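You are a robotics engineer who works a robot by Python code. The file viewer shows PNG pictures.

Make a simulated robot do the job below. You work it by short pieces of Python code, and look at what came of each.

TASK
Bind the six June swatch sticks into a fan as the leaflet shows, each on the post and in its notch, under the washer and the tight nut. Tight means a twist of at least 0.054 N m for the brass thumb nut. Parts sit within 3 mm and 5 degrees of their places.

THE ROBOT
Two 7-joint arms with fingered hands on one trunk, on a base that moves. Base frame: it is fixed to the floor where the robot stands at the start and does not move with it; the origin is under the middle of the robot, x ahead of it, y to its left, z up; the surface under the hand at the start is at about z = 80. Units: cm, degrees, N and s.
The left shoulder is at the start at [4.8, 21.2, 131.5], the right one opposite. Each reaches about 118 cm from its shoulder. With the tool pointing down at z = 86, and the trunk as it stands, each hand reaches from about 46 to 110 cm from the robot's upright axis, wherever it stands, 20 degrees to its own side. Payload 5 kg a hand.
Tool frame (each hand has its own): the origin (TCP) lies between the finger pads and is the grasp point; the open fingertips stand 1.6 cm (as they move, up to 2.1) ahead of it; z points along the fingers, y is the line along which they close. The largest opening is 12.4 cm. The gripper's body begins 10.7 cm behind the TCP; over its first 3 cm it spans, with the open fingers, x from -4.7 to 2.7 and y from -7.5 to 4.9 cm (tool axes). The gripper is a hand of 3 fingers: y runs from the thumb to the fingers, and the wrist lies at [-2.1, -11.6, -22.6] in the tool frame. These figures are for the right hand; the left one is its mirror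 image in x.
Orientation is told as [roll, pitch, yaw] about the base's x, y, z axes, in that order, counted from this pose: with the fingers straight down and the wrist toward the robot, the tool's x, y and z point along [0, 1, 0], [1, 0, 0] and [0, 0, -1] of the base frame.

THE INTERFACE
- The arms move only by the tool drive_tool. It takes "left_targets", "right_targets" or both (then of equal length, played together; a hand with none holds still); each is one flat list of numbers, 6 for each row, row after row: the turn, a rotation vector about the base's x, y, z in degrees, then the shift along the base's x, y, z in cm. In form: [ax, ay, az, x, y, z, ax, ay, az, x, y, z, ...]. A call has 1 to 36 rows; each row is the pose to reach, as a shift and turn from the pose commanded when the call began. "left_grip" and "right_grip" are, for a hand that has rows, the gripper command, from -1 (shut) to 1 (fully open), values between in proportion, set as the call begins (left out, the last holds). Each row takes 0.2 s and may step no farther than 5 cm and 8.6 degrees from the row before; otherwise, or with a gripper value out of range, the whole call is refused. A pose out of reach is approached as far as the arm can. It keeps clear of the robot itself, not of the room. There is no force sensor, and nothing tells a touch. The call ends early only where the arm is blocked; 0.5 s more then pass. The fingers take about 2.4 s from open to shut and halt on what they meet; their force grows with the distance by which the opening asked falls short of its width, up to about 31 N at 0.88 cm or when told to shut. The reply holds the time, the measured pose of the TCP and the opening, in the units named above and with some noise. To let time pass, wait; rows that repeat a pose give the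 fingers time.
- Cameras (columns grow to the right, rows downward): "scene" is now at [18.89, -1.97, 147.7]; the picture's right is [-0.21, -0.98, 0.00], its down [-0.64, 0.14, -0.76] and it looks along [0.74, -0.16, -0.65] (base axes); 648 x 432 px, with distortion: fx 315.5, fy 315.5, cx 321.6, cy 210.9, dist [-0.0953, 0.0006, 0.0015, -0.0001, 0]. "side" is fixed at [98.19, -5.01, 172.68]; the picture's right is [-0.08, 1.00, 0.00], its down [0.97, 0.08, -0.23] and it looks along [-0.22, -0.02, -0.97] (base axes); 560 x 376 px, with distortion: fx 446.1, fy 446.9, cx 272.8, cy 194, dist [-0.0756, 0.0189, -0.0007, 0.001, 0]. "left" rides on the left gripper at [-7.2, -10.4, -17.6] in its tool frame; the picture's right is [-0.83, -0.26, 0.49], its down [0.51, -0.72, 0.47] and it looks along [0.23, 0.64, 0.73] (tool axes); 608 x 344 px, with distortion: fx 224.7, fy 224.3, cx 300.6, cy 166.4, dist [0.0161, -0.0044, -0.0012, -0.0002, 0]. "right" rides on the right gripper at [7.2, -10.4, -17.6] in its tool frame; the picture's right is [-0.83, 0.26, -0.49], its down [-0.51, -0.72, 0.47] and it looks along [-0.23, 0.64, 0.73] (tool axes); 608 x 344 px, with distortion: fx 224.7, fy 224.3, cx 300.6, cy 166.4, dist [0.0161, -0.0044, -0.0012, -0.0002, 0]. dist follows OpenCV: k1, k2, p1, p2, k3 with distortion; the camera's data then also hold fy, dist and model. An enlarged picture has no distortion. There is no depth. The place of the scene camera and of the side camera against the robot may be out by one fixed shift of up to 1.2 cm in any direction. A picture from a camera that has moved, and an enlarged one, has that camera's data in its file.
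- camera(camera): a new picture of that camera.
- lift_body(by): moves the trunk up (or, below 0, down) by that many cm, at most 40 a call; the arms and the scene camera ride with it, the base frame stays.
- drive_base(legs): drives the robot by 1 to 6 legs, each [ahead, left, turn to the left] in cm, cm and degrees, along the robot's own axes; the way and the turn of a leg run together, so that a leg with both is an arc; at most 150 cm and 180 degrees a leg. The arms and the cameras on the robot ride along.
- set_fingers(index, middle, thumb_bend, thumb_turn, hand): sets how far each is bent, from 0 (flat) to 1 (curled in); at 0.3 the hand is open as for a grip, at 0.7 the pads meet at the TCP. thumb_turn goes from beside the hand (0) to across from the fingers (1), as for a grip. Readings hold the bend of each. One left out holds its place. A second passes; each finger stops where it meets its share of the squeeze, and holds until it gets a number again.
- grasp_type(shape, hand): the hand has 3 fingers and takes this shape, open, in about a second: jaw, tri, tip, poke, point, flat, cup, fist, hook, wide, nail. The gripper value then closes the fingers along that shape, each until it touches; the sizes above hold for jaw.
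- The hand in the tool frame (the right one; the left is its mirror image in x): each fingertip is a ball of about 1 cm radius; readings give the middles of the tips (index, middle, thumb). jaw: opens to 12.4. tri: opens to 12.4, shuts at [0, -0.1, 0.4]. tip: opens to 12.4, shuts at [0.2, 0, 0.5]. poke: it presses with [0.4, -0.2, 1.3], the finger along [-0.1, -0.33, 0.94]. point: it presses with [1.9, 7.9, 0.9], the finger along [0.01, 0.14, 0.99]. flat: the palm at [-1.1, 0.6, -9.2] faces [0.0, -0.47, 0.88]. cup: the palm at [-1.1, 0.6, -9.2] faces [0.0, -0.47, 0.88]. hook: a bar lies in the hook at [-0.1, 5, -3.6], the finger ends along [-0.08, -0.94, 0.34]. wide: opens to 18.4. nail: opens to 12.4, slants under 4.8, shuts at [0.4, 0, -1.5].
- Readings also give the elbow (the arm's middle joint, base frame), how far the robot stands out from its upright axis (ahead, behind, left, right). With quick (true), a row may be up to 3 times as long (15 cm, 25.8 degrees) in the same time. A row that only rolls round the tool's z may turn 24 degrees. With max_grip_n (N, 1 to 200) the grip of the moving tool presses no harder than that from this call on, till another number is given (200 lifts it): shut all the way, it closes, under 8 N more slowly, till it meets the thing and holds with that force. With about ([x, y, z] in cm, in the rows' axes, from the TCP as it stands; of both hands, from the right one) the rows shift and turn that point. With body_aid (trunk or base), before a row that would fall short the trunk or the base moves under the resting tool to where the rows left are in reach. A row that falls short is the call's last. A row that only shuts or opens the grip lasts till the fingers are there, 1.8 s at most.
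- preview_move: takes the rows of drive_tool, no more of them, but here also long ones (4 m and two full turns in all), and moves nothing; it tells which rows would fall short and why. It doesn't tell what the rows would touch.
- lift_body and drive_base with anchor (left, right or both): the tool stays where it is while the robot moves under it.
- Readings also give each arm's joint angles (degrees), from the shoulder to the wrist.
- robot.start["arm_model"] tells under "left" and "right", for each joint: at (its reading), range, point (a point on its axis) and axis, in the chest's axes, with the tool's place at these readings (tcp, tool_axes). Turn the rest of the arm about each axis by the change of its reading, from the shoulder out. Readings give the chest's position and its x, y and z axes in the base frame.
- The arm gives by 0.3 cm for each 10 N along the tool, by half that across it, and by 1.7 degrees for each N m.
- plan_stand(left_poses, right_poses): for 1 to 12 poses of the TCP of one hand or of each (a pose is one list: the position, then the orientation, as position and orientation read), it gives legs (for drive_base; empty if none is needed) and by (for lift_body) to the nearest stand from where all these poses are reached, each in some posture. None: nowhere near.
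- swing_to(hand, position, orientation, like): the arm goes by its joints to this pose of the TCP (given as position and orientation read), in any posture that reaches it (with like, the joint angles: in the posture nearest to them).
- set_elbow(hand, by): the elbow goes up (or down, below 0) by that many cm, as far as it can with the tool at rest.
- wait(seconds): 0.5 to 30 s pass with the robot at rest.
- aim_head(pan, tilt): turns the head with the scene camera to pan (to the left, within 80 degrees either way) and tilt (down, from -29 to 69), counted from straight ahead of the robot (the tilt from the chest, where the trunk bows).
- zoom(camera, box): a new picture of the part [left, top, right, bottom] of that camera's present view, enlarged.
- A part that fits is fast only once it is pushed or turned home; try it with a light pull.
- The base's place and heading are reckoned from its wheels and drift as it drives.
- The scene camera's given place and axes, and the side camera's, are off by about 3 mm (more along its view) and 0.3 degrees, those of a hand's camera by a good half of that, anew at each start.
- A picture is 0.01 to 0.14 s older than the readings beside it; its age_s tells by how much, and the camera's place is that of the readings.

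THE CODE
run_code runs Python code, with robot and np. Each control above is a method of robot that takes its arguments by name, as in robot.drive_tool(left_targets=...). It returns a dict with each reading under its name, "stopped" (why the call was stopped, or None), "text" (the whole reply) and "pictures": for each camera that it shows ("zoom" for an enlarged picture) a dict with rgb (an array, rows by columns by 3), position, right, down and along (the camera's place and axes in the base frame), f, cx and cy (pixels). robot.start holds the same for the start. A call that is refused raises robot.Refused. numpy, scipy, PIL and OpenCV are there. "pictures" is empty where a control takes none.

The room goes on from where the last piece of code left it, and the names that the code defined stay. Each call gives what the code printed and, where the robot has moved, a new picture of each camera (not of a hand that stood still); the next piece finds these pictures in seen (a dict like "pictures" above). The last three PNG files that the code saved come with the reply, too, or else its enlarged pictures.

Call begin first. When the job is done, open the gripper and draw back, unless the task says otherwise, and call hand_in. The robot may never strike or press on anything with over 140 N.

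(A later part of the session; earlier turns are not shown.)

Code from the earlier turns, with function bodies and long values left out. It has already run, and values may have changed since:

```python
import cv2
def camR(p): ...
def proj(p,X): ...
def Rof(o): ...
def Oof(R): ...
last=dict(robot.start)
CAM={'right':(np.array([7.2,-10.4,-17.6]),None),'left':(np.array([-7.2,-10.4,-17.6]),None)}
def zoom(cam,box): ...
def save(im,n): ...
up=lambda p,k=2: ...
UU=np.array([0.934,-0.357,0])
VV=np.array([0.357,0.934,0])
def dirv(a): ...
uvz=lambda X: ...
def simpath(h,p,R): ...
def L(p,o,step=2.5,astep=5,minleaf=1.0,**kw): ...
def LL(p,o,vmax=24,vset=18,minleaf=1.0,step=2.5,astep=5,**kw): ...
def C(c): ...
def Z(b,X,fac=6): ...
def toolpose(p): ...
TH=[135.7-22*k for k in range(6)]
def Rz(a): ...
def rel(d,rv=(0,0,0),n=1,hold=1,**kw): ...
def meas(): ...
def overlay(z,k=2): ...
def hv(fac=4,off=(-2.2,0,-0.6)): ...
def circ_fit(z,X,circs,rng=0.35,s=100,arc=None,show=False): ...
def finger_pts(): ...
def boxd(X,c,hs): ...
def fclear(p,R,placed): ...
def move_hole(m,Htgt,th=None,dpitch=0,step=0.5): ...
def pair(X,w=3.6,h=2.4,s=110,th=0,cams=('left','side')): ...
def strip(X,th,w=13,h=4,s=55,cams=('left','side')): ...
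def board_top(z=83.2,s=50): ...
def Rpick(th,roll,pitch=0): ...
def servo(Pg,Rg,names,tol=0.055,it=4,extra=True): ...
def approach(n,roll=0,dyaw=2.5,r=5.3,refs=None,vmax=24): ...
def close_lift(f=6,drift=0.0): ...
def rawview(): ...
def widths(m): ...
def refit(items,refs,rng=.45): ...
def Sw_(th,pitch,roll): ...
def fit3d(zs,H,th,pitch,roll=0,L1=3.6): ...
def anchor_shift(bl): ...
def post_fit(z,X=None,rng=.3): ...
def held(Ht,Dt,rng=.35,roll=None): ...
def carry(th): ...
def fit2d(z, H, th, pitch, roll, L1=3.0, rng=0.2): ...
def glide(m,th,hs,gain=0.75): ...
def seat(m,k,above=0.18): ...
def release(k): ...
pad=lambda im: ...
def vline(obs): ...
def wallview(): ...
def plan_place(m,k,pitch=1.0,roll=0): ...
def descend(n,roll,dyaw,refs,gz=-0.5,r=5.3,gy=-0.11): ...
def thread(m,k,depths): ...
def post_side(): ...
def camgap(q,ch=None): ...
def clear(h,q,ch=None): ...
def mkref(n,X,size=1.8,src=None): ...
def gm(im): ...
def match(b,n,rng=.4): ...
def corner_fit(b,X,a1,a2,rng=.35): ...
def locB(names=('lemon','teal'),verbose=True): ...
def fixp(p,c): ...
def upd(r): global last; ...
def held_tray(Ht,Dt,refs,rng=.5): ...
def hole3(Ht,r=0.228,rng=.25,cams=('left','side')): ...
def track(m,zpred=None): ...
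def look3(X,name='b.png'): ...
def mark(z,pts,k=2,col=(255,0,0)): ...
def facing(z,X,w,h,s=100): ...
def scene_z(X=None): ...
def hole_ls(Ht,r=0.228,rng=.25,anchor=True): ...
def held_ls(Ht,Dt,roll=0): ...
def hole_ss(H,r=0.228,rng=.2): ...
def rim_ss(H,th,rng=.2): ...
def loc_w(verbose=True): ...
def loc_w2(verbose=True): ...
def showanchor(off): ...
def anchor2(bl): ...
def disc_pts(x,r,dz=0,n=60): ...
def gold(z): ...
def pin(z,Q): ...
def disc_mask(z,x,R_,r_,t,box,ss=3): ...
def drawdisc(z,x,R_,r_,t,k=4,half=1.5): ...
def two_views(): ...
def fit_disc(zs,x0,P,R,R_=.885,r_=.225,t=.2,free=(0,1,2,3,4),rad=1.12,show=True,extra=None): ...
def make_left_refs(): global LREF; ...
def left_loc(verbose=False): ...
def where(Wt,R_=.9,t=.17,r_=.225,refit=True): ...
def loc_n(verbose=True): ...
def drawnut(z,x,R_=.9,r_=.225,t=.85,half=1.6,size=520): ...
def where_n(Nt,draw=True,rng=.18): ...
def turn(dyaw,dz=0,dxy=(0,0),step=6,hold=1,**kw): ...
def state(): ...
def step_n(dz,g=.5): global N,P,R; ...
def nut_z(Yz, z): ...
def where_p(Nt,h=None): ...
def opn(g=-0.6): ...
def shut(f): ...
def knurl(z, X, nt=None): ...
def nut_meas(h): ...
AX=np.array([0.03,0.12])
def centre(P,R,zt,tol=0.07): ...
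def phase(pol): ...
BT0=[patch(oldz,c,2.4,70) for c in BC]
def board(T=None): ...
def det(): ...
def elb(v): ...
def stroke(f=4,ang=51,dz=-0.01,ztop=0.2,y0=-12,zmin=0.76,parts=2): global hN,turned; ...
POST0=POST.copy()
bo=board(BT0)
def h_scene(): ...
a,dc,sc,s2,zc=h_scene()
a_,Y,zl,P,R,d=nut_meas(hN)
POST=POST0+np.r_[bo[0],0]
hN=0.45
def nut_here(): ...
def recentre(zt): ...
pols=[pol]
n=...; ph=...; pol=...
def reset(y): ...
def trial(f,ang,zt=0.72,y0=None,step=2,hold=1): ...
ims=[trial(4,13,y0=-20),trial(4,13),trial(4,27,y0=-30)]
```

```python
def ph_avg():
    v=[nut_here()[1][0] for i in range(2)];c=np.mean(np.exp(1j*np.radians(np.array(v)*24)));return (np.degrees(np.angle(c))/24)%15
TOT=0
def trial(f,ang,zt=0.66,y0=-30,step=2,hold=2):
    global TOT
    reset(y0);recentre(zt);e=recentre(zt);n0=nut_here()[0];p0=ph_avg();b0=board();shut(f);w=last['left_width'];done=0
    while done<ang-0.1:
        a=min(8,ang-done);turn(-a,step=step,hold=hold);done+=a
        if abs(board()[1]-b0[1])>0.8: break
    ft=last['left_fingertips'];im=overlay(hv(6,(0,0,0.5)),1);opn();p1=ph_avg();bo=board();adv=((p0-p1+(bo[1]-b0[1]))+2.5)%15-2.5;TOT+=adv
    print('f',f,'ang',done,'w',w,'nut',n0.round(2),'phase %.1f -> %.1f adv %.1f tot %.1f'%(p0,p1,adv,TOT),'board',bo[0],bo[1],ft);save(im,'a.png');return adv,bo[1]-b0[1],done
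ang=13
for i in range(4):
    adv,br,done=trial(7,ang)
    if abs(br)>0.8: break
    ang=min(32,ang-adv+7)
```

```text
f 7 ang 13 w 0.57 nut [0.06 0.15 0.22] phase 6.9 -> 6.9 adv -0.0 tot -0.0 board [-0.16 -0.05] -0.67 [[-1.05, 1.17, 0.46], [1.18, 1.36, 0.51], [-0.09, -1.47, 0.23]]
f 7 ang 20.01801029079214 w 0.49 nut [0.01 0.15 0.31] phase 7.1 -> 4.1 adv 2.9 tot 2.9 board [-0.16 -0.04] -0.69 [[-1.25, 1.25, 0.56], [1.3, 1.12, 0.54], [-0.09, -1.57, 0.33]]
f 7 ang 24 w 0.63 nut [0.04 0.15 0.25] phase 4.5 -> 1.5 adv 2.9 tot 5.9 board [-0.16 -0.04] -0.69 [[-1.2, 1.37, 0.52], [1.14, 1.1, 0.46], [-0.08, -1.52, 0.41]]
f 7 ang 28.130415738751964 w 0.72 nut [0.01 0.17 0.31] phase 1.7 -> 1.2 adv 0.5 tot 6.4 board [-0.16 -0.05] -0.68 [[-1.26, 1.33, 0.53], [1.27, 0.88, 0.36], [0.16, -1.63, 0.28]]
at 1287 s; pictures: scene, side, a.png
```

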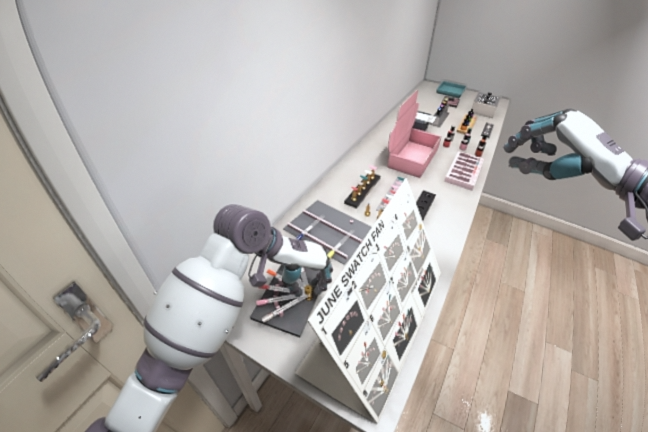

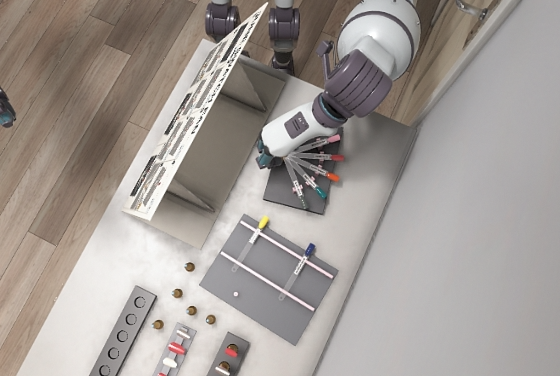

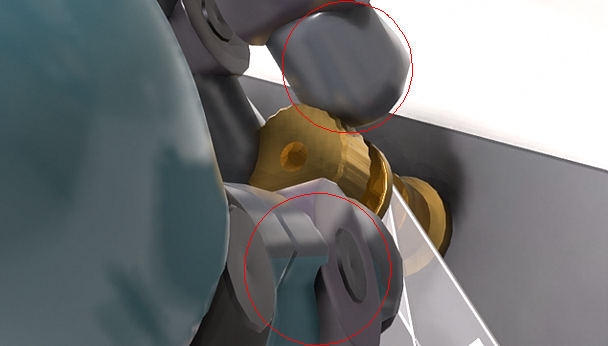

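```python
ang=22
for i in range(4):
    adv,br,done=trial(11,ang,zt=0.68,y0=-24)
    if abs(br)>0.8: break
    ang=min(39,round(ang-adv+7))
```

```text
f 11 ang 22 w 0.89 nut [0.01 0.11 0.2 ] phase 1.4 -> 1.5 adv -0.1 tot 6.3 board [-0.15 -0.12] -0.63 [[-1.19, 1.34, 0.54], [1.2, 1.21, 0.46], [-0.07, -1.41, 0.4]]
f 11 ang 29 w 0.87 nut [-0.01  0.1   0.13] phase 1.6 -> 1.4 adv 0.2 tot 6.5 board [-0.15 -0.12] -0.63 [[-1.11, 1.04, 0.42], [1.2, 0.92, 0.43], [-0.19, -1.21, 0.27]]
f 11 ang 36 w 0.84 nut [-0.02  0.12  0.15] phase 1.6 -> 1.2 adv 0.5 tot 7.0 board [-0.15 -0.12] -0.64 [[-1.26, 1.32, 0.52], [1.31, 1.07, 0.44], [0.54, -1.37, 0.17]]
f 11 ang 39 w 0.87 nut [0.03 0.15 0.28] phase 1.5 -> 1.8 adv -0.2 tot 6.7 board [-0.14 -0.15] -0.6 [[-1.3, 1.27, 0.52], [1.33, 0.99, 0.39], [-0.4, -1.5, 0.32]]
at 1340 s; pictures: scene, left, side, a.png
```

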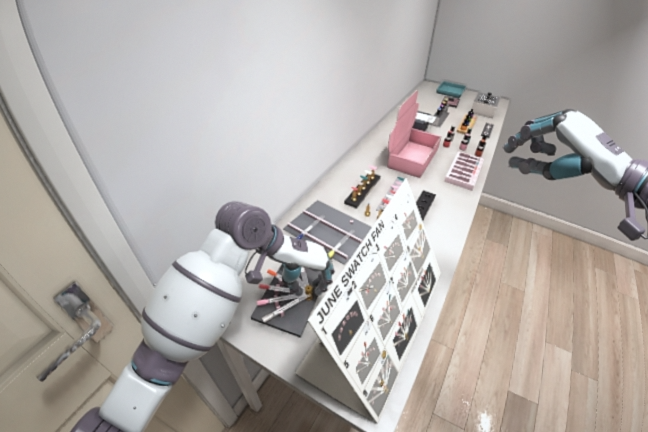

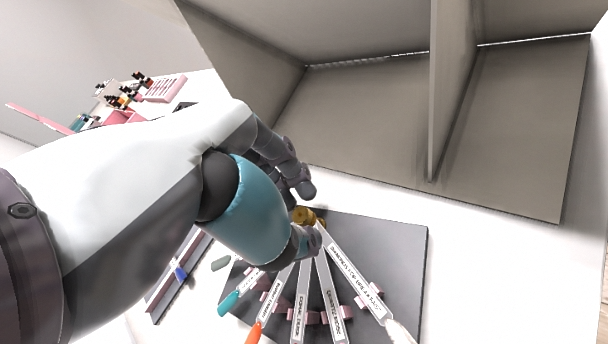

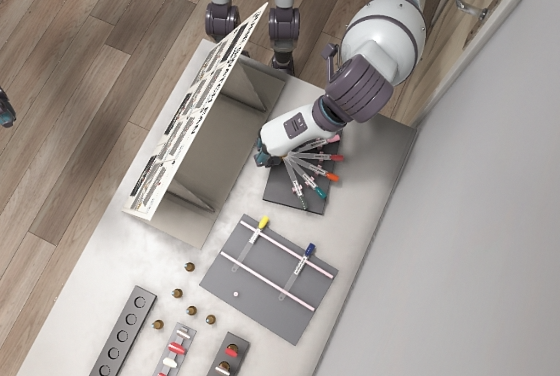

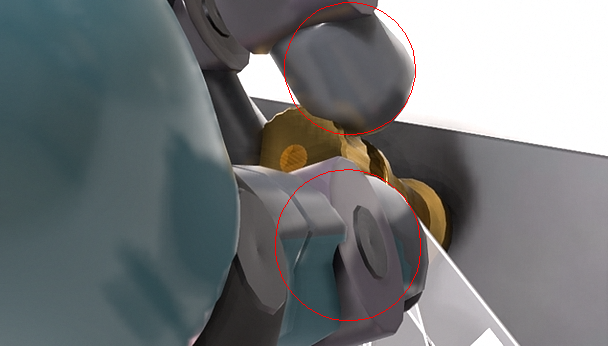

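```python
def snap(boxes=None):
    b=C('left');out=[]
    if boxes is None:
        boxes=[]
        for X in [np.r_[POST[:2],83]+dirv(TH[0])*7,np.r_[POST[:2],83]+dirv(TH[0])*11,np.r_[POST[:2],83.2]+dirv(TH[1])*9,np.r_[POST[:2],83.5]+dirv(TH[3])*10,np.array([59.0,-5.3,81.25]),np.array([88,-3,82.]),np.array([90,-8,82.])]:
            uv=proj(b,X)[0]
            if 0<uv[0]<608 and 0<uv[1]<344:
                x0=np.clip(uv[0]-60,0,488);y0=np.clip(uv[1]-34,0,276);boxes.append([x0,y0,x0+120,y0+68])
        boxes+=[[380,130,500,198],[488,170,608,238],[240,20,360,88]]
    for bx in boxes: out.append(fixp(zoom('left',bx),'left'))
    return b,out,boxes
def dpose(s0,s1,show=False):
    b0,z0s,_=s0;b1,z1s,_=s1;A_=[];y=[];Rb=camR(b0);vis=[]
    for z0,z1 in zip(z0s,z1s):
        g0=cv2.cvtColor(z0['rgb'],cv2.COLOR_RGB2GRAY);g1=cv2.cvtColor(z1['rgb'],cv2.COLOR_RGB2GRAY)
        p=cv2.goodFeaturesToTrack(g0,40,0.02,15,blockSize=9)
        if p is None: continue
        q,stt,er=cv2.calcOpticalFlowPyrLK(g0,g1,p,None,winSize=(31,31),maxLevel=2,criteria=(3,50,0.002))
        Ra=camR(z0);Rc=Rb@camR(b1).T@camR(z1);im=z0['rgb'].copy()
        for a,c,ok in zip(p[:,0],q[:,0],stt[:,0]):
            if not ok: continue
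            v0=Ra@np.array([(a[0]-z0['cx'])/z0['f'],(a[1]-z0['cy'])/z0['f'],1]);v0/=np.linalg.norm(v0)
            v1=Rc@np.array([(c[0]-z1['cx'])/z1['f'],(c[1]-z1['cy'])/z1['f'],1]);v1/=np.linalg.norm(v1)
            if v0[2]>-0.3: continue
            r=(82.3-b0['position'][2])/v0[2];Xw=b0['position']+r*v0
            ub=proj(b0,Xw)[0]
            if ub[0]<335 and 95<ub[1]<282 and not(ub[0]>150 and ub[0]<215 and ub[1]>262): continue
            M=np.eye(3)-np.outer(v0,v0);K=np.array([[0,-v0[2],v0[1]],[v0[2],0,-v0[0]],[-v0[1],v0[0],0]])
            A_.append(np.c_[K,-M/r]);y.append(v1-v0);cv2.circle(im,tuple(int(t) for t in a),4,(255,0,0),1)
        vis.append(im)
    A_=np.array(A_);y=np.array(y);w=np.ones(len(y))
    for it in range(12):
        x=np.linalg.lstsq((A_*w[:,None,None]).reshape(-1,6),(y*w[:,None]).ravel(),rcond=None)[0];res=np.linalg.norm(A_@x-y,axis=1);s=np.median(res);w=1/np.sqrt(1+(res/(1.5*s))**4)
    cov=np.linalg.inv(np.einsum('nij,nik->jk',A_*w[:,None,None],A_*w[:,None,None]))*s**2
    if show: save(np.vstack([np.hstack([cv2.resize(v,(405,230)) for v in (vis+vis)[i:i+3]]) for i in (0,3,6)]),'b.png')
    return np.degrees(x[:3]).round(3),x[3:].round(3),len(y),round(float(np.degrees(np.sqrt(cov[2,2]))),4)
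reset(-50);upd(robot.wait(seconds=1));s0=snap();upd(robot.wait(seconds=1));s1=snap(s0[2]);print('rest',dpose(s0,s1,True))
for dy in (-0.2,-0.2,0.2,0.2):
    s0=s1;turn(dy,hold=3);upd(robot.wait(seconds=0.6));s1=snap(s0[2]);print(dy,dpose(s0,s1))
```

```text
rest (array([ 0., -0.,  0.]), array([0., 0., 0.]), 182, 0.001)
-0.2 (array([0., 0., 0.]), array([ 0., -0., -0.]), 180, 0.0007)
-0.2 (array([ 0., -0.,  0.]), array([ 0., -0., -0.]), 180, 0.0007)
0.2 (array([-0.01, -0.  , -0.  ]), array([ 0.,  0., -0.]), 184, 0.0004)
0.2 (array([ 0.  , -0.01, -0.  ]), array([-0.,  0.,  0.]), 181, 0.0007)
at 1350 s; pictures: scene, left, side, b.png
```

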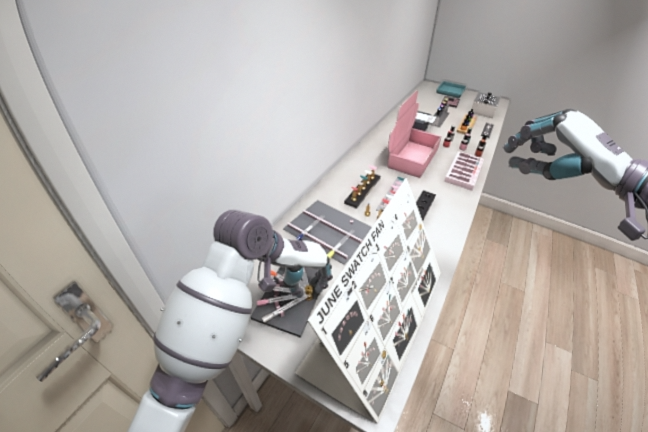

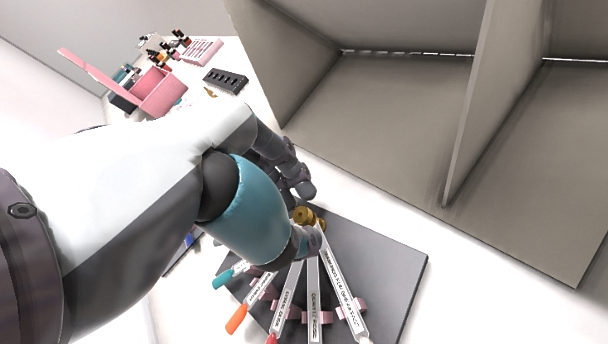

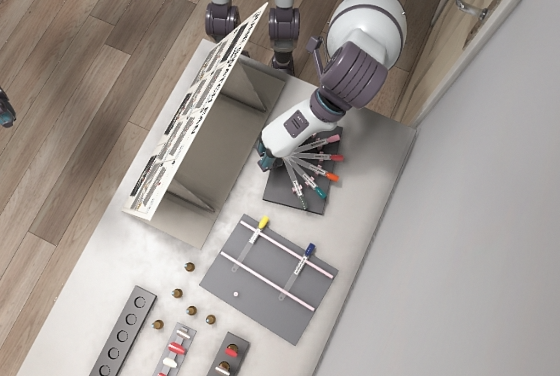

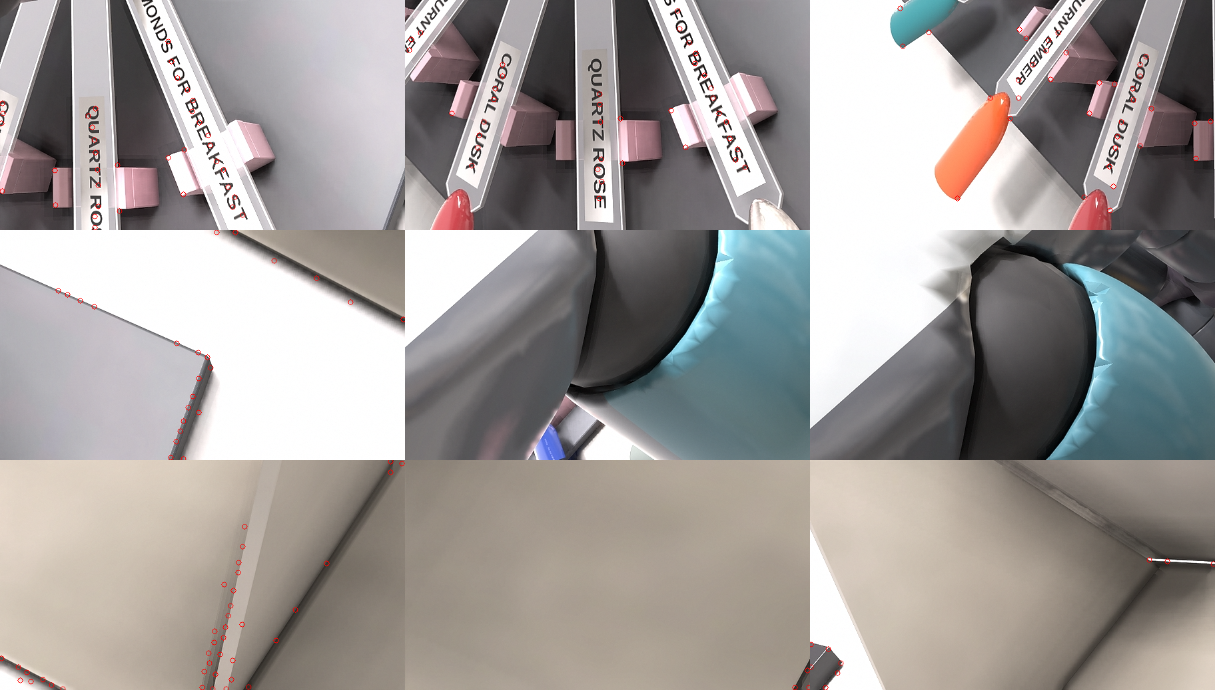

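```python
bo=board(BT0);POST=POST0+np.r_[bo[0],0];print(bo)
rel([0,0,3.0],n=3);rel(np.array([0,0,1.5])+VV*2.5+UU*0,n=2);det()
upd(robot.grasp_type(shape='tip',hand='left'));opn(-0.55);print(last['left_width'],last['left_fingertips'])
AX=np.array([-0.1,-0.04]);Rr=Rof([0,0,-40]);elb(20)
L(POST+[0,0,3.2]-Rr@np.r_[AX,0],Rr,step=1.5);upd(robot.wait(seconds=0.5));n,ph,pol,P,R=nut_here();print(n,ph)
rel(R@np.r_[n[:2]-AX,0]+[0,0,-1.6],n=3,hold=2);print(recentre(0.9));print(recentre(0.55));print(nut_here()[:2],last['left_fingertips'])
save(overlay(hv(6,(0,0,0.5))),'a.png');save(up(Z(C('scene'),POST+[0,0,0.5],14),2),'b.png')
```

```text
(array([-0.2 , -0.19]), np.float64(-0.9), 0.59)
yaw -50 handle 6.3 table 13.9 wall 7.4 elbow [19.8 25.1 89.1] cam 3.5 [ 32.1  15.7  -6.  114.5  41.5 -94.4 -27.6]
2.98 [[-0.13, 2.44, 0.54], [1.29, -0.45, -5.63], [0.04, -2.53, 0.32]]
left [np.float64(68.96), np.float64(-4.94), np.float64(88.0)] [0.2, 0.3, -39.8] w 2.99 q [28.6, 11.1, -7.5, 117.2, 29.8, -92.1, -20.1] elb [np.float64(25.02), np.float64(12.41), np.float64(87.47)] stopped None t 1357.6
   clear (5.6, 12.2, 9.7, array([18.8, 20.6, 87.4])) chest [np.float64(10.21), np.float64(-17.34), np.float64(133.45)]
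[ 0.01 -0.11  2.73] (np.float64(2.108901082896463), np.float64(0.6669678588022454))
[ 0.16  0.   -0.77]
[-0.19  0.   -0.26]
(array([-0.04,  0.03,  0.18]), (np.float64(1.2920016083125725), np.float64(0.818360994665602))) [[-0.13, 2.44, 0.54], [1.29, -0.45, -5.63], [0.04, -2.53, 0.32]]
at 1361 s; pictures: scene, left, side, a.png, b.png
```

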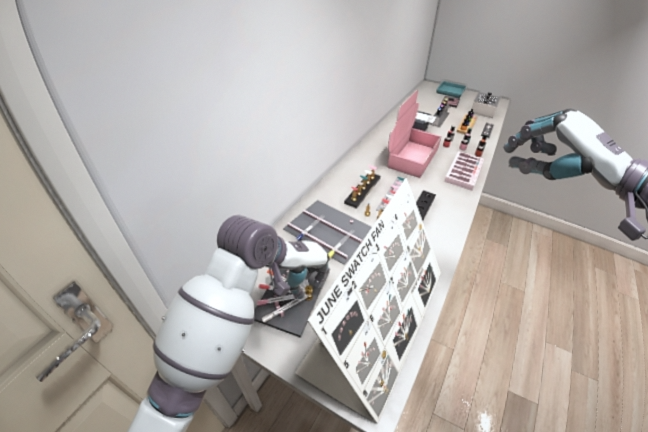

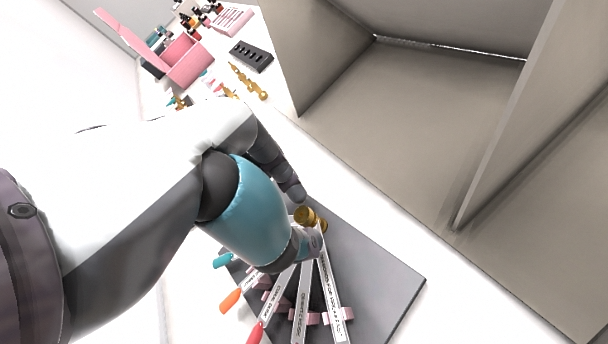

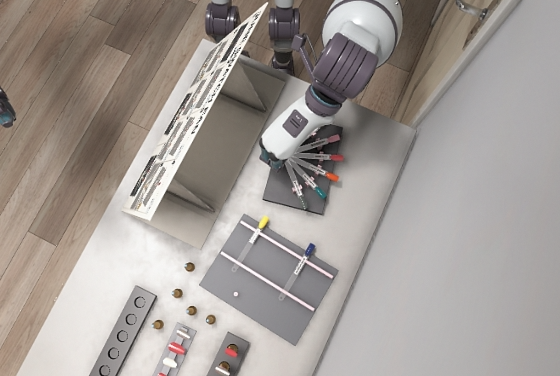

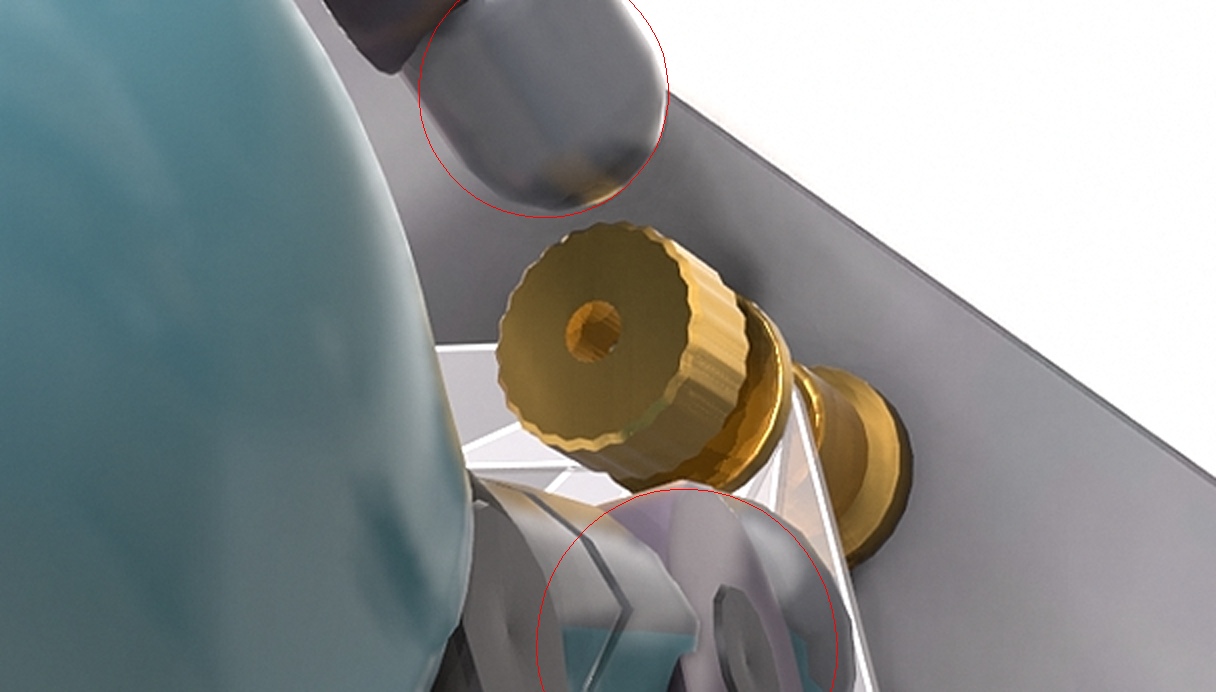

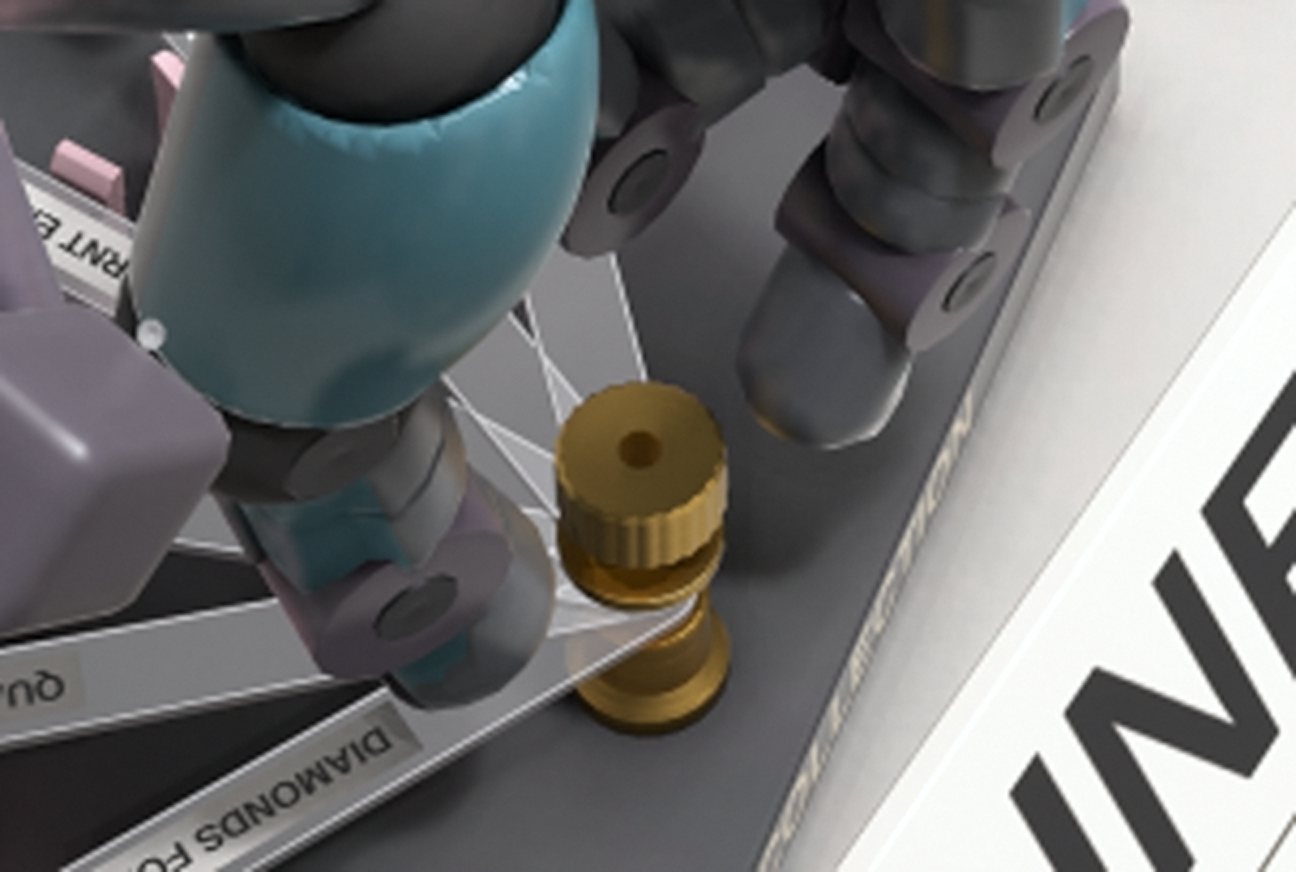

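```python
Nt=np.r_[AX,0.1]
def trial2(f,ang,zt=0.52,y0=-22,sub=7):
    global TOT
    reset(y0);recentre(zt);e=recentre(zt);n0=nut_here()[0];p0=ph_avg();b0=board();shut(f);upd(robot.wait(seconds=0.7));print(' grip',last['left_width'],last['left_fingertips'][0],last['left_fingertips'][2]);done=0;ims=[hv(8,(0,0,0.3))['rgb']]
    while done<ang-0.1:
        a=min(sub,ang-done);turn(-a,step=2,hold=2);done+=a;bo=board();ims.append(hv(8,(0,0,0.3))['rgb']);print('   ',done,last['left_width'],last['left_fingertips'][0],last['left_fingertips'][2],bo[0],bo[1])
        if abs(bo[1]-b0[1])>0.8 or np.abs(bo[0]-b0[0]).max()>0.3: break
    opn(-0.55);p1=ph_avg();bo=board();adv=((p0-p1+(bo[1]-b0[1]))+2.5)%15-2.5;TOT+=adv
    print('f',f,'ang',done,'nut',n0.round(2),'phase %.1f -> %.1f adv %.1f tot %.1f'%(p0,p1,adv,TOT),'board',bo[0],bo[1]);save(np.hstack([ims[0],ims[-1]]),'a.png');return adv,bo[1]-b0[1],done
trial2(14,21)
```

```text
grip 1.42 [-0.39, 1.6, 0.49] [-0.03, -1.65, 0.24]
    7 1.43 [-0.26, 1.53, 0.43] [-0.12, -1.64, 0.29] [-0.14 -0.15] -0.6
    14 1.43 [-0.26, 1.53, 0.43] [-0.19, -1.55, 0.25] [-0.14 -0.15] -0.6
    21 1.45 [-0.26, 1.53, 0.43] [-0.28, -1.59, 0.34] [-0.14 -0.15] -0.6
f 14 ang 21 nut [-0.14  0.09  0.23] phase 0.9 -> 0.9 adv -0.0 tot 6.7 board [-0.14 -0.15] -0.6
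at 1372 s; pictures: scene, side, a.png
```

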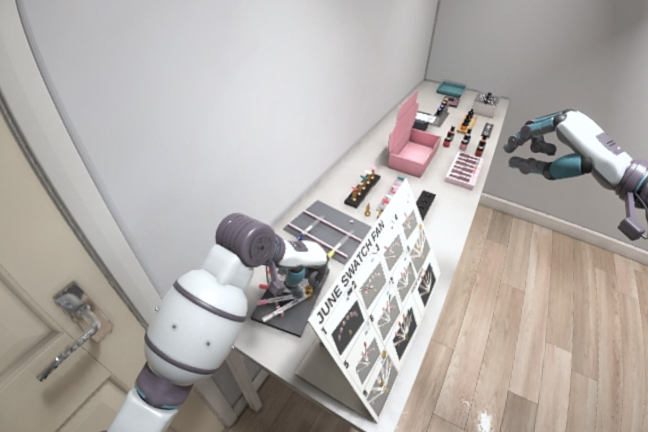

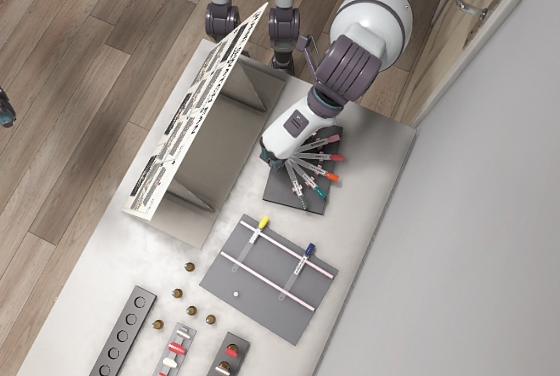

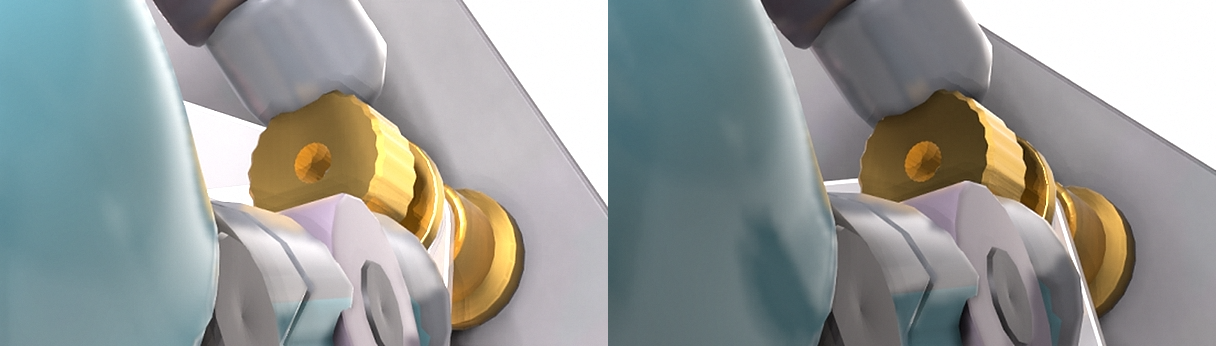

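```python
trial2(14,42,y0=-20)
```

```text
grip 1.32 [-0.35, 1.51, 0.49] [0.1, -1.75, 0.23]
    7 1.31 [-0.35, 1.51, 0.49] [-0.02, -1.62, 0.28] [-0.14 -0.15] -0.6
    14 1.28 [-0.35, 1.51, 0.49] [-0.08, -1.7, 0.26] [-0.14 -0.15] -0.6
    21 1.22 [-0.35, 1.51, 0.49] [-0.16, -1.7, 0.22] [-0.14 -0.15] -0.6
    28 1.4 [-0.35, 1.51, 0.49] [-0.16, -1.7, 0.22] [-0.15 -0.15] -0.61
    35 1.41 [-0.35, 1.51, 0.49] [-0.19, -1.76, 0.29] [-0.15 -0.15] -0.61
    42 1.47 [-0.36, 1.37, 0.4] [-0.01, -1.72, 0.31] [ 0.03 -0.07] -0.23
f 14 ang 42 nut [-0.19 -0.06  0.12] phase 0.9 -> 1.5 adv -0.2 tot 6.5 board [ 0.03 -0.07] -0.21
at 1387 s; pictures: scene, left, side, a.png
```

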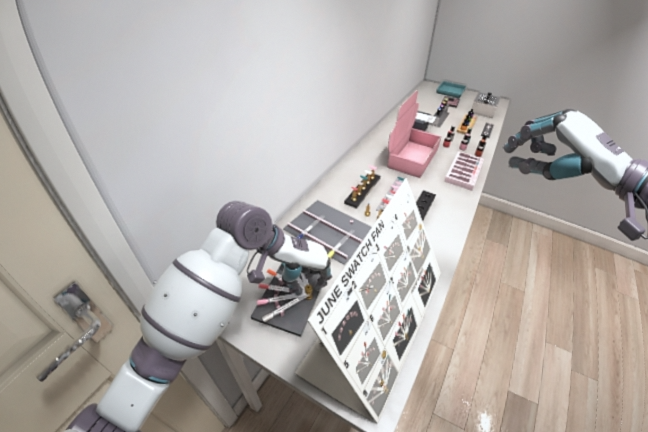

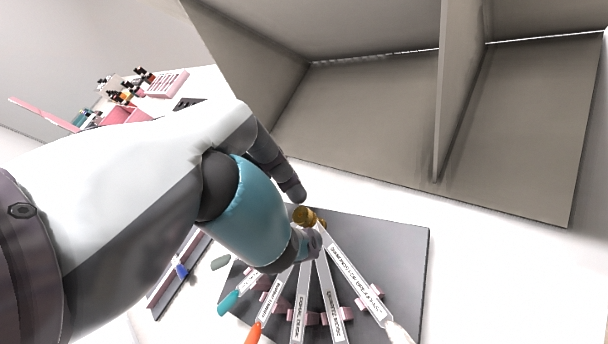

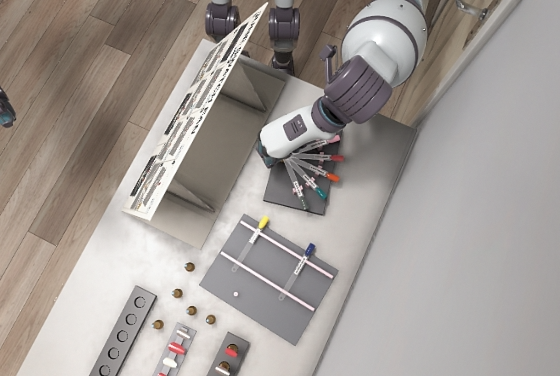

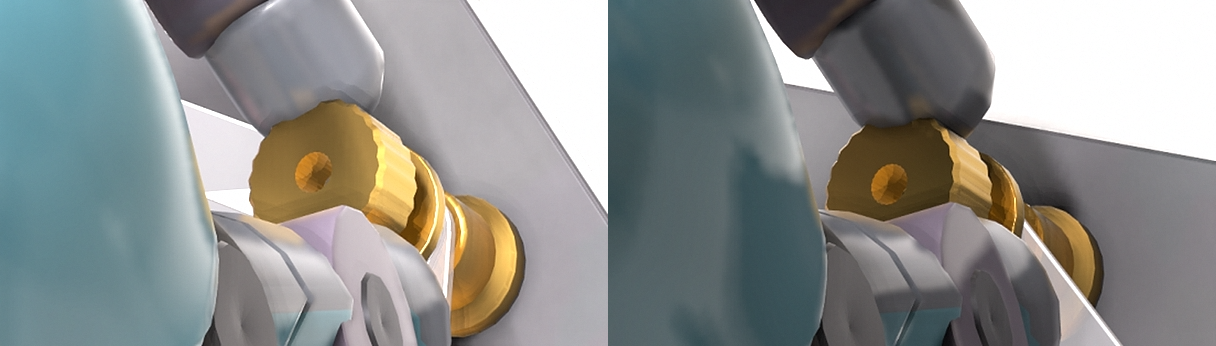

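```python
opn(-0.5);rel([0,0,2.5],n=3);rel([0,0,2.0],n=1);elb(20);turn(-30-last['left_orientation'][2],step=8);det()
bo=board(BT0);POST=POST0+np.r_[bo[0],0];print(bo)
for pit,u,v,yaw in ((35,60,25,-30),(40,62,25,-30),(45,64,25,-30),(35,60,24,-38)):
    Rv=Rz(yaw)@Rof([0,-pit,0]);p=UU*u+VV*v+[0,0,88.5];cp=p+Rv@CAM['left'][0];dv=POST+[0,0,-0.9]-cp
    print(pit,Oof(Rv),'tool z',Rv[:,2].round(2),'cam',uvz(cp).round(1),'elev %.0f dist %.0f'%(np.degrees(np.arcsin(-dv[2]/np.linalg.norm(dv))),np.linalg.norm(dv)),simpath('left',p,Rv))
```

```text
yaw -31 handle 9.9 table 13.9 wall 12.8 elbow [18.7 21.3 87.7] cam 6.3 [ 28.9  12.   -9.1 120.3  24.7 -92.3  -9.9]
(array([-0.02, -0.12]), np.float64(-0.49), 0.59)
35 [  0. -35. -30.] tool z [ 0.5  -0.29 -0.82] cam [40.4 20.8 97. ] elev 27 dist 29 (array([5.5, 7.8, 4.2]), np.float64(0.0), array([  3.,  14.,   7., 125.,  53., -48., -35.]))
40 [ -0. -40. -30.] tool z [ 0.56 -0.32 -0.77] cam [41.7 20.9 95.3] elev 25 dist 27 (array([5.2, 7.7, 4.8]), np.float64(0.0), array([  4.,  14.,   6., 122.,  58., -42., -40.]))
45 [ -0. -45. -30.] tool z [ 0.61 -0.35 -0.71] cam [43.2 21.  93.6] elev 23 dist 25 (array([5.3, 7.6, 5.7]), np.float64(0.0), array([  5.,  15.,   4., 119.,  65., -36., -47.]))
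35 [ -0. -35. -38.] tool z [ 0.45 -0.35 -0.82] cam [40.  22.5 97. ] elev 26 dist 29 (array([5.9, 5.9, 3. ]), np.float64(0.0), array([  5.,  14.,   9., 123.,  62., -54., -44.]))
at 1392 s; pictures: scene, left, side, 5108_zoom.png, 5109_zoom.png
```

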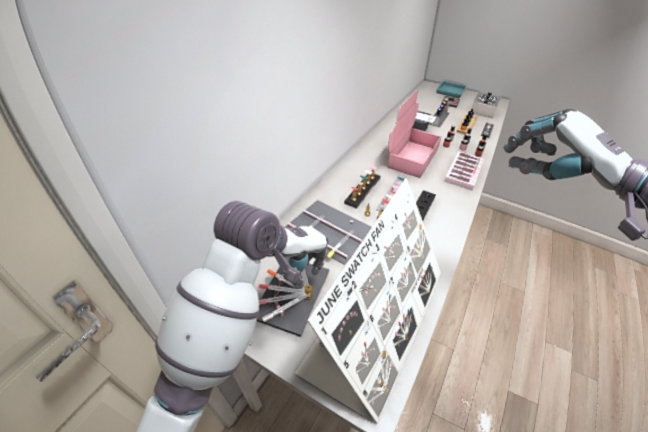

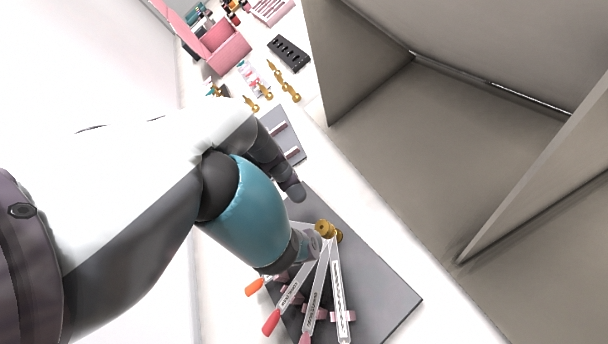

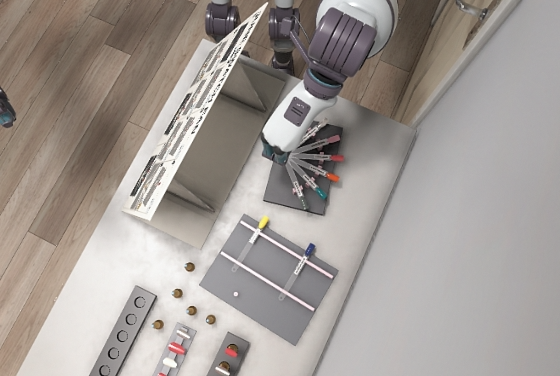

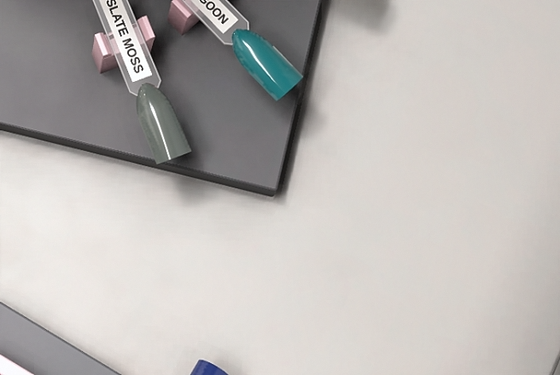

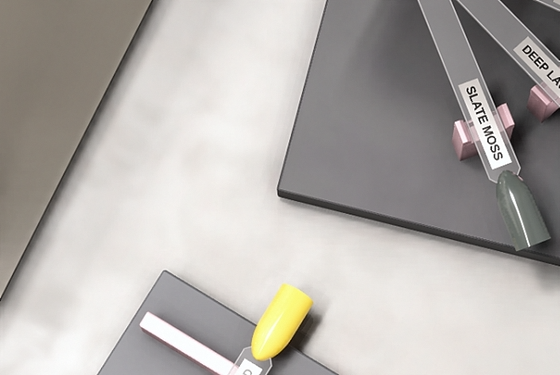

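```python
Rv=Rz(-30)@Rof([0,-45,0]);p=UU*64+VV*25+[0,0,89.5]
LL(p,Rv,vmax=22,vset=18,step=2,astep=4);upd(robot.wait(seconds=0.5));det()
b=C('left');zs=[Z(b,POST+[0,0,-1.0],10) for i in range(4)];z=dict(zs[0]);z['rgb']=np.mean([q['rgb'] for q in zs],0).astype(np.uint8)
im,U_,V_=facing(z,POST+[0,0,-1.0],7,5.5,180);save((255*(im/255.)**0.8),'a.png');dv=POST-b['position'];print(np.degrees(np.arcsin(-dv[2]/np.linalg.norm(dv))),np.linalg.norm(dv))
save(up(Z(b,POST+[0,0,-1.5]+dirv(80)*4,2.5),2),'b.png')
```

```text
left [np.float64(68.58), np.float64(0.57), np.float64(89.6)] [0.0, -45.3, -30.3] w 3.15 q [4.9, 16.9, 3.3, 119.9, 63.9, -34.6, -43.8] elb [np.float64(5.78), np.float64(18.18), np.float64(87.54)] stopped None t 1396.2
   clear (16.0, 7.5, 4.6, array([-0.9, 18.9, 87.6])) chest [np.float64(10.15), np.float64(-17.29), np.float64(133.57)]
yaw -30 handle 4.6 table 12.4 wall 7.5 elbow [-0.9 18.9 87.6] cam 8.8 [  4.9  16.9   3.3 119.9  63.9 -34.6 -43.8]
23.065297253186383 24.607773149709708
at 1397 s; pictures: scene, left, side, a.png, b.png
```

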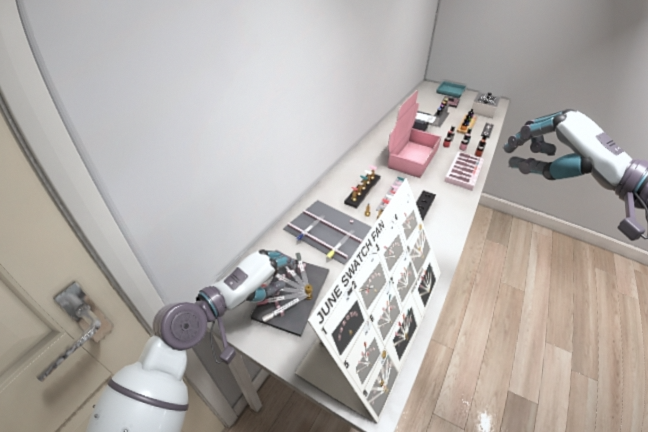

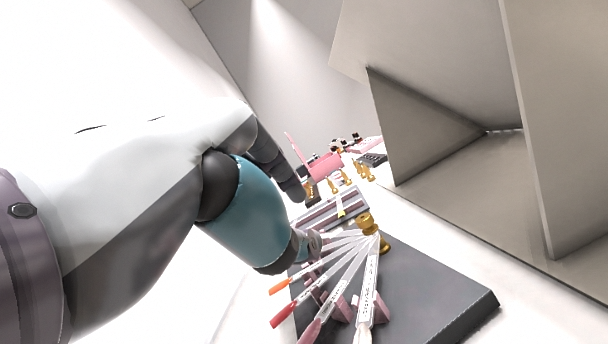

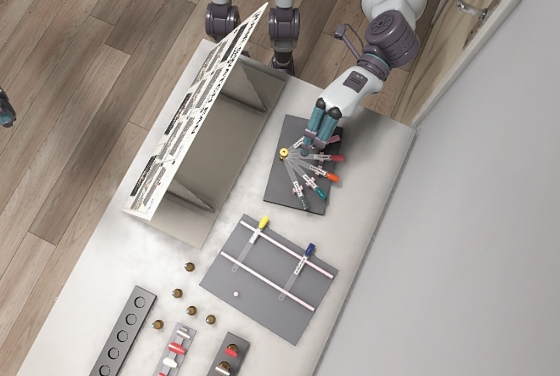

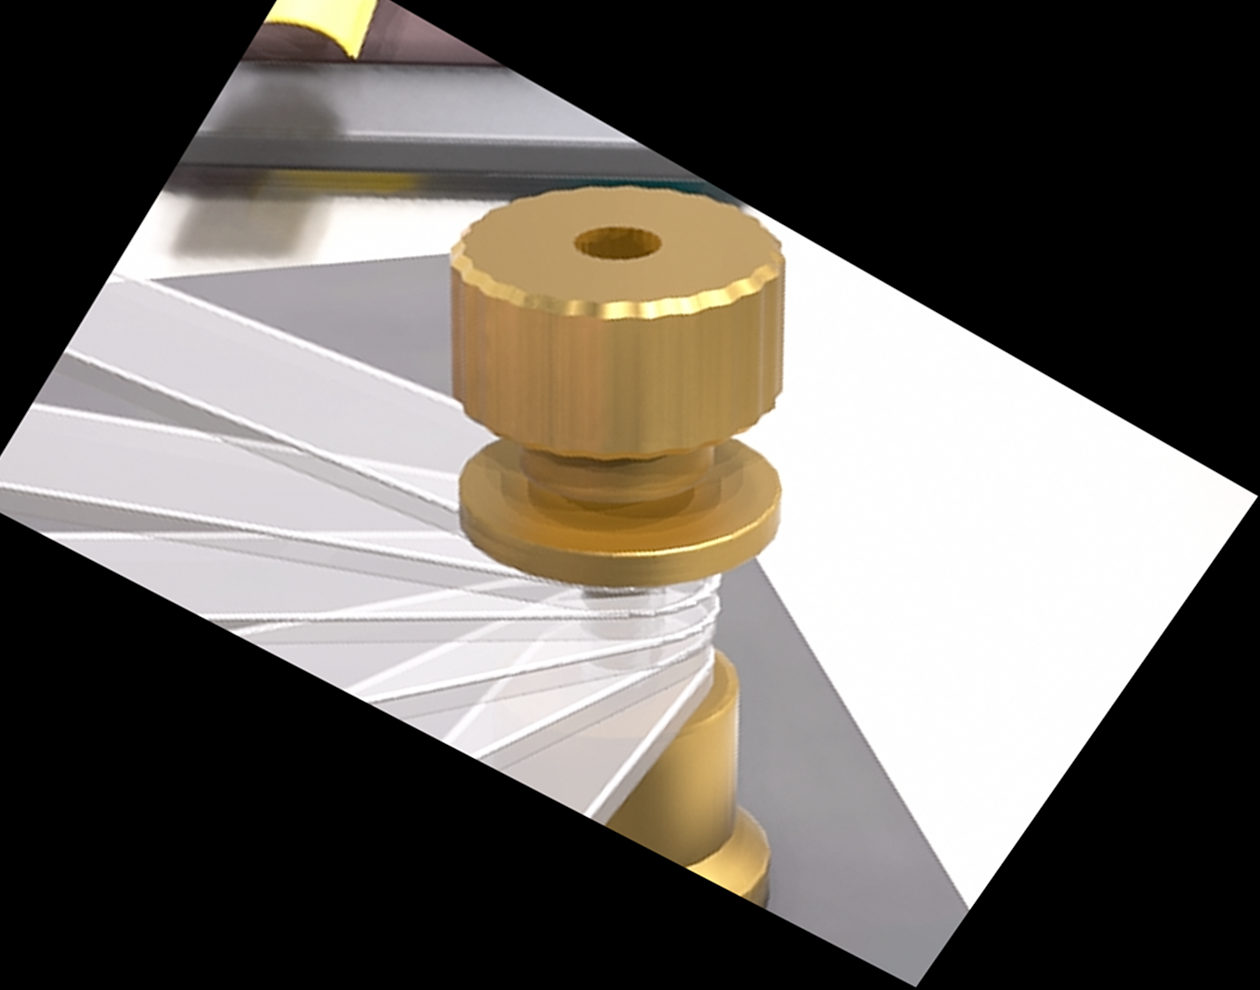

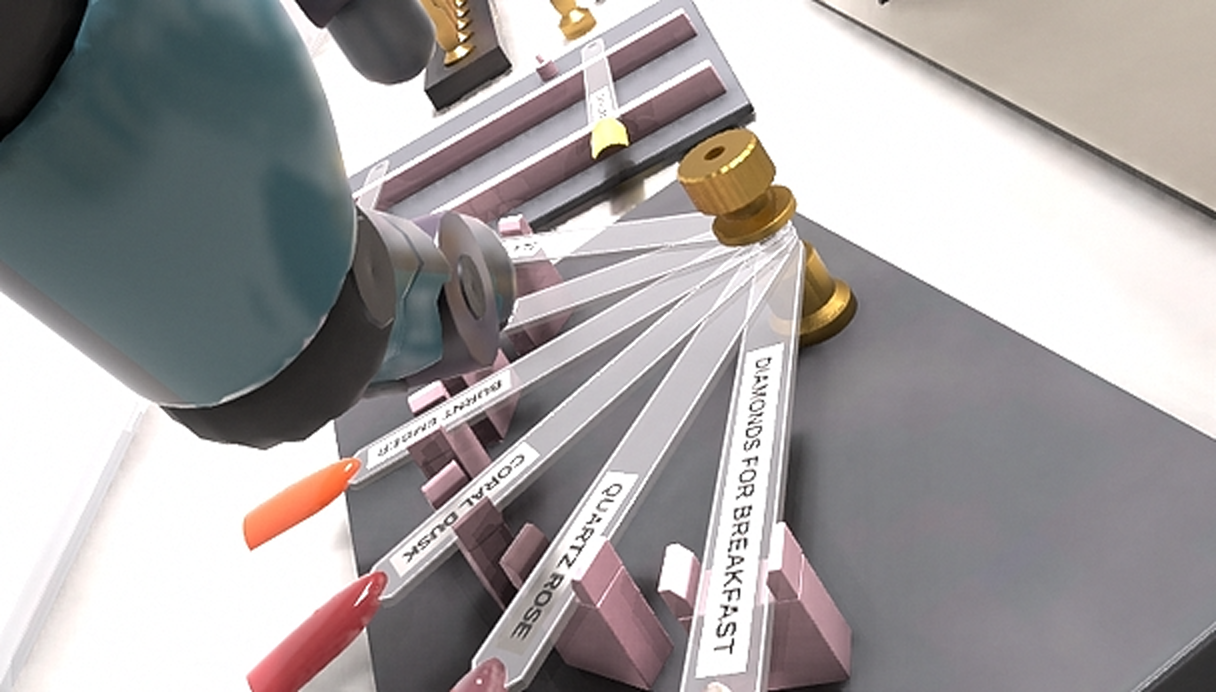

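```python
zs=[Z(b,POST+[0,0,-0.8],14) for i in range(6)];z=dict(zs[0]);z['rgb']=np.mean([q['rgb'] for q in zs],0).astype(np.uint8)
im,U_,V_=facing(z,POST+[0,0,-0.85],2.6,1.8,450);g=im.astype(float);lo,hi=np.percentile(g[200:600,250:900],[1,99]);save(np.clip((g-lo)/(hi-lo)*255,0,255),'a.png')
for pit,u,v,zz,yaw in ((60,66,25,90.3,-30),(68,68,25,91.3,-30),(75,68,25,92.3,-30)):
    Rv=Rz(yaw)@Rof([0,-pit,0]);p=UU*u+VV*v+[0,0,zz];cp=p+Rv@CAM['left'][0];dv=POST+[0,0,-0.9]-cp;w=p+Rv@np.array([2.1,-11.6,-22.6])
    low=min((p+Rv@np.array(q))[2] for q in([0,-3.7,1.5],[0,-6.5,-3],[0,-8.3,-8],[0,-8.3,-12]))
    print(pit,'cam',uvz(cp).round(1),'wrist',uvz(w).round(1),'low %.1f'%low,'elev %.0f dist %.0f'%(np.degrees(np.arcsin(-dv[2]/np.linalg.norm(dv))),np.linalg.norm(dv)),simpath('left',p,Rv))
```

```text
60 cam [44.6 21.1 90.1] wrist [41.3 31.1 91.6] low 86.2 elev 16 dist 23 (array([16.8,  7.6,  6.2]), np.float64(0.0), array([  5.,   8.,   7., 113.,  94., -33., -79.]))
68 cam [46.8 21.  88.2] wrist [43.3 31.1 89. ] low 86.4 elev 12 dist 20 (array([16.7,  7.6,  4.1]), np.float64(0.0), array([  8.,   1.,  11., 108., 105., -40., -93.]))
75 cam [47.3 20.9 86.8] wrist [43.8 31.  86.9] low 86.4 elev 8 dist 19 (array([17. ,  7.8,  1.7]), np.float64(0.0), array([  10.,   -4.,   16.,  105.,  111.,  -47., -101.]))
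at 1397 s; pictures: a.png
```

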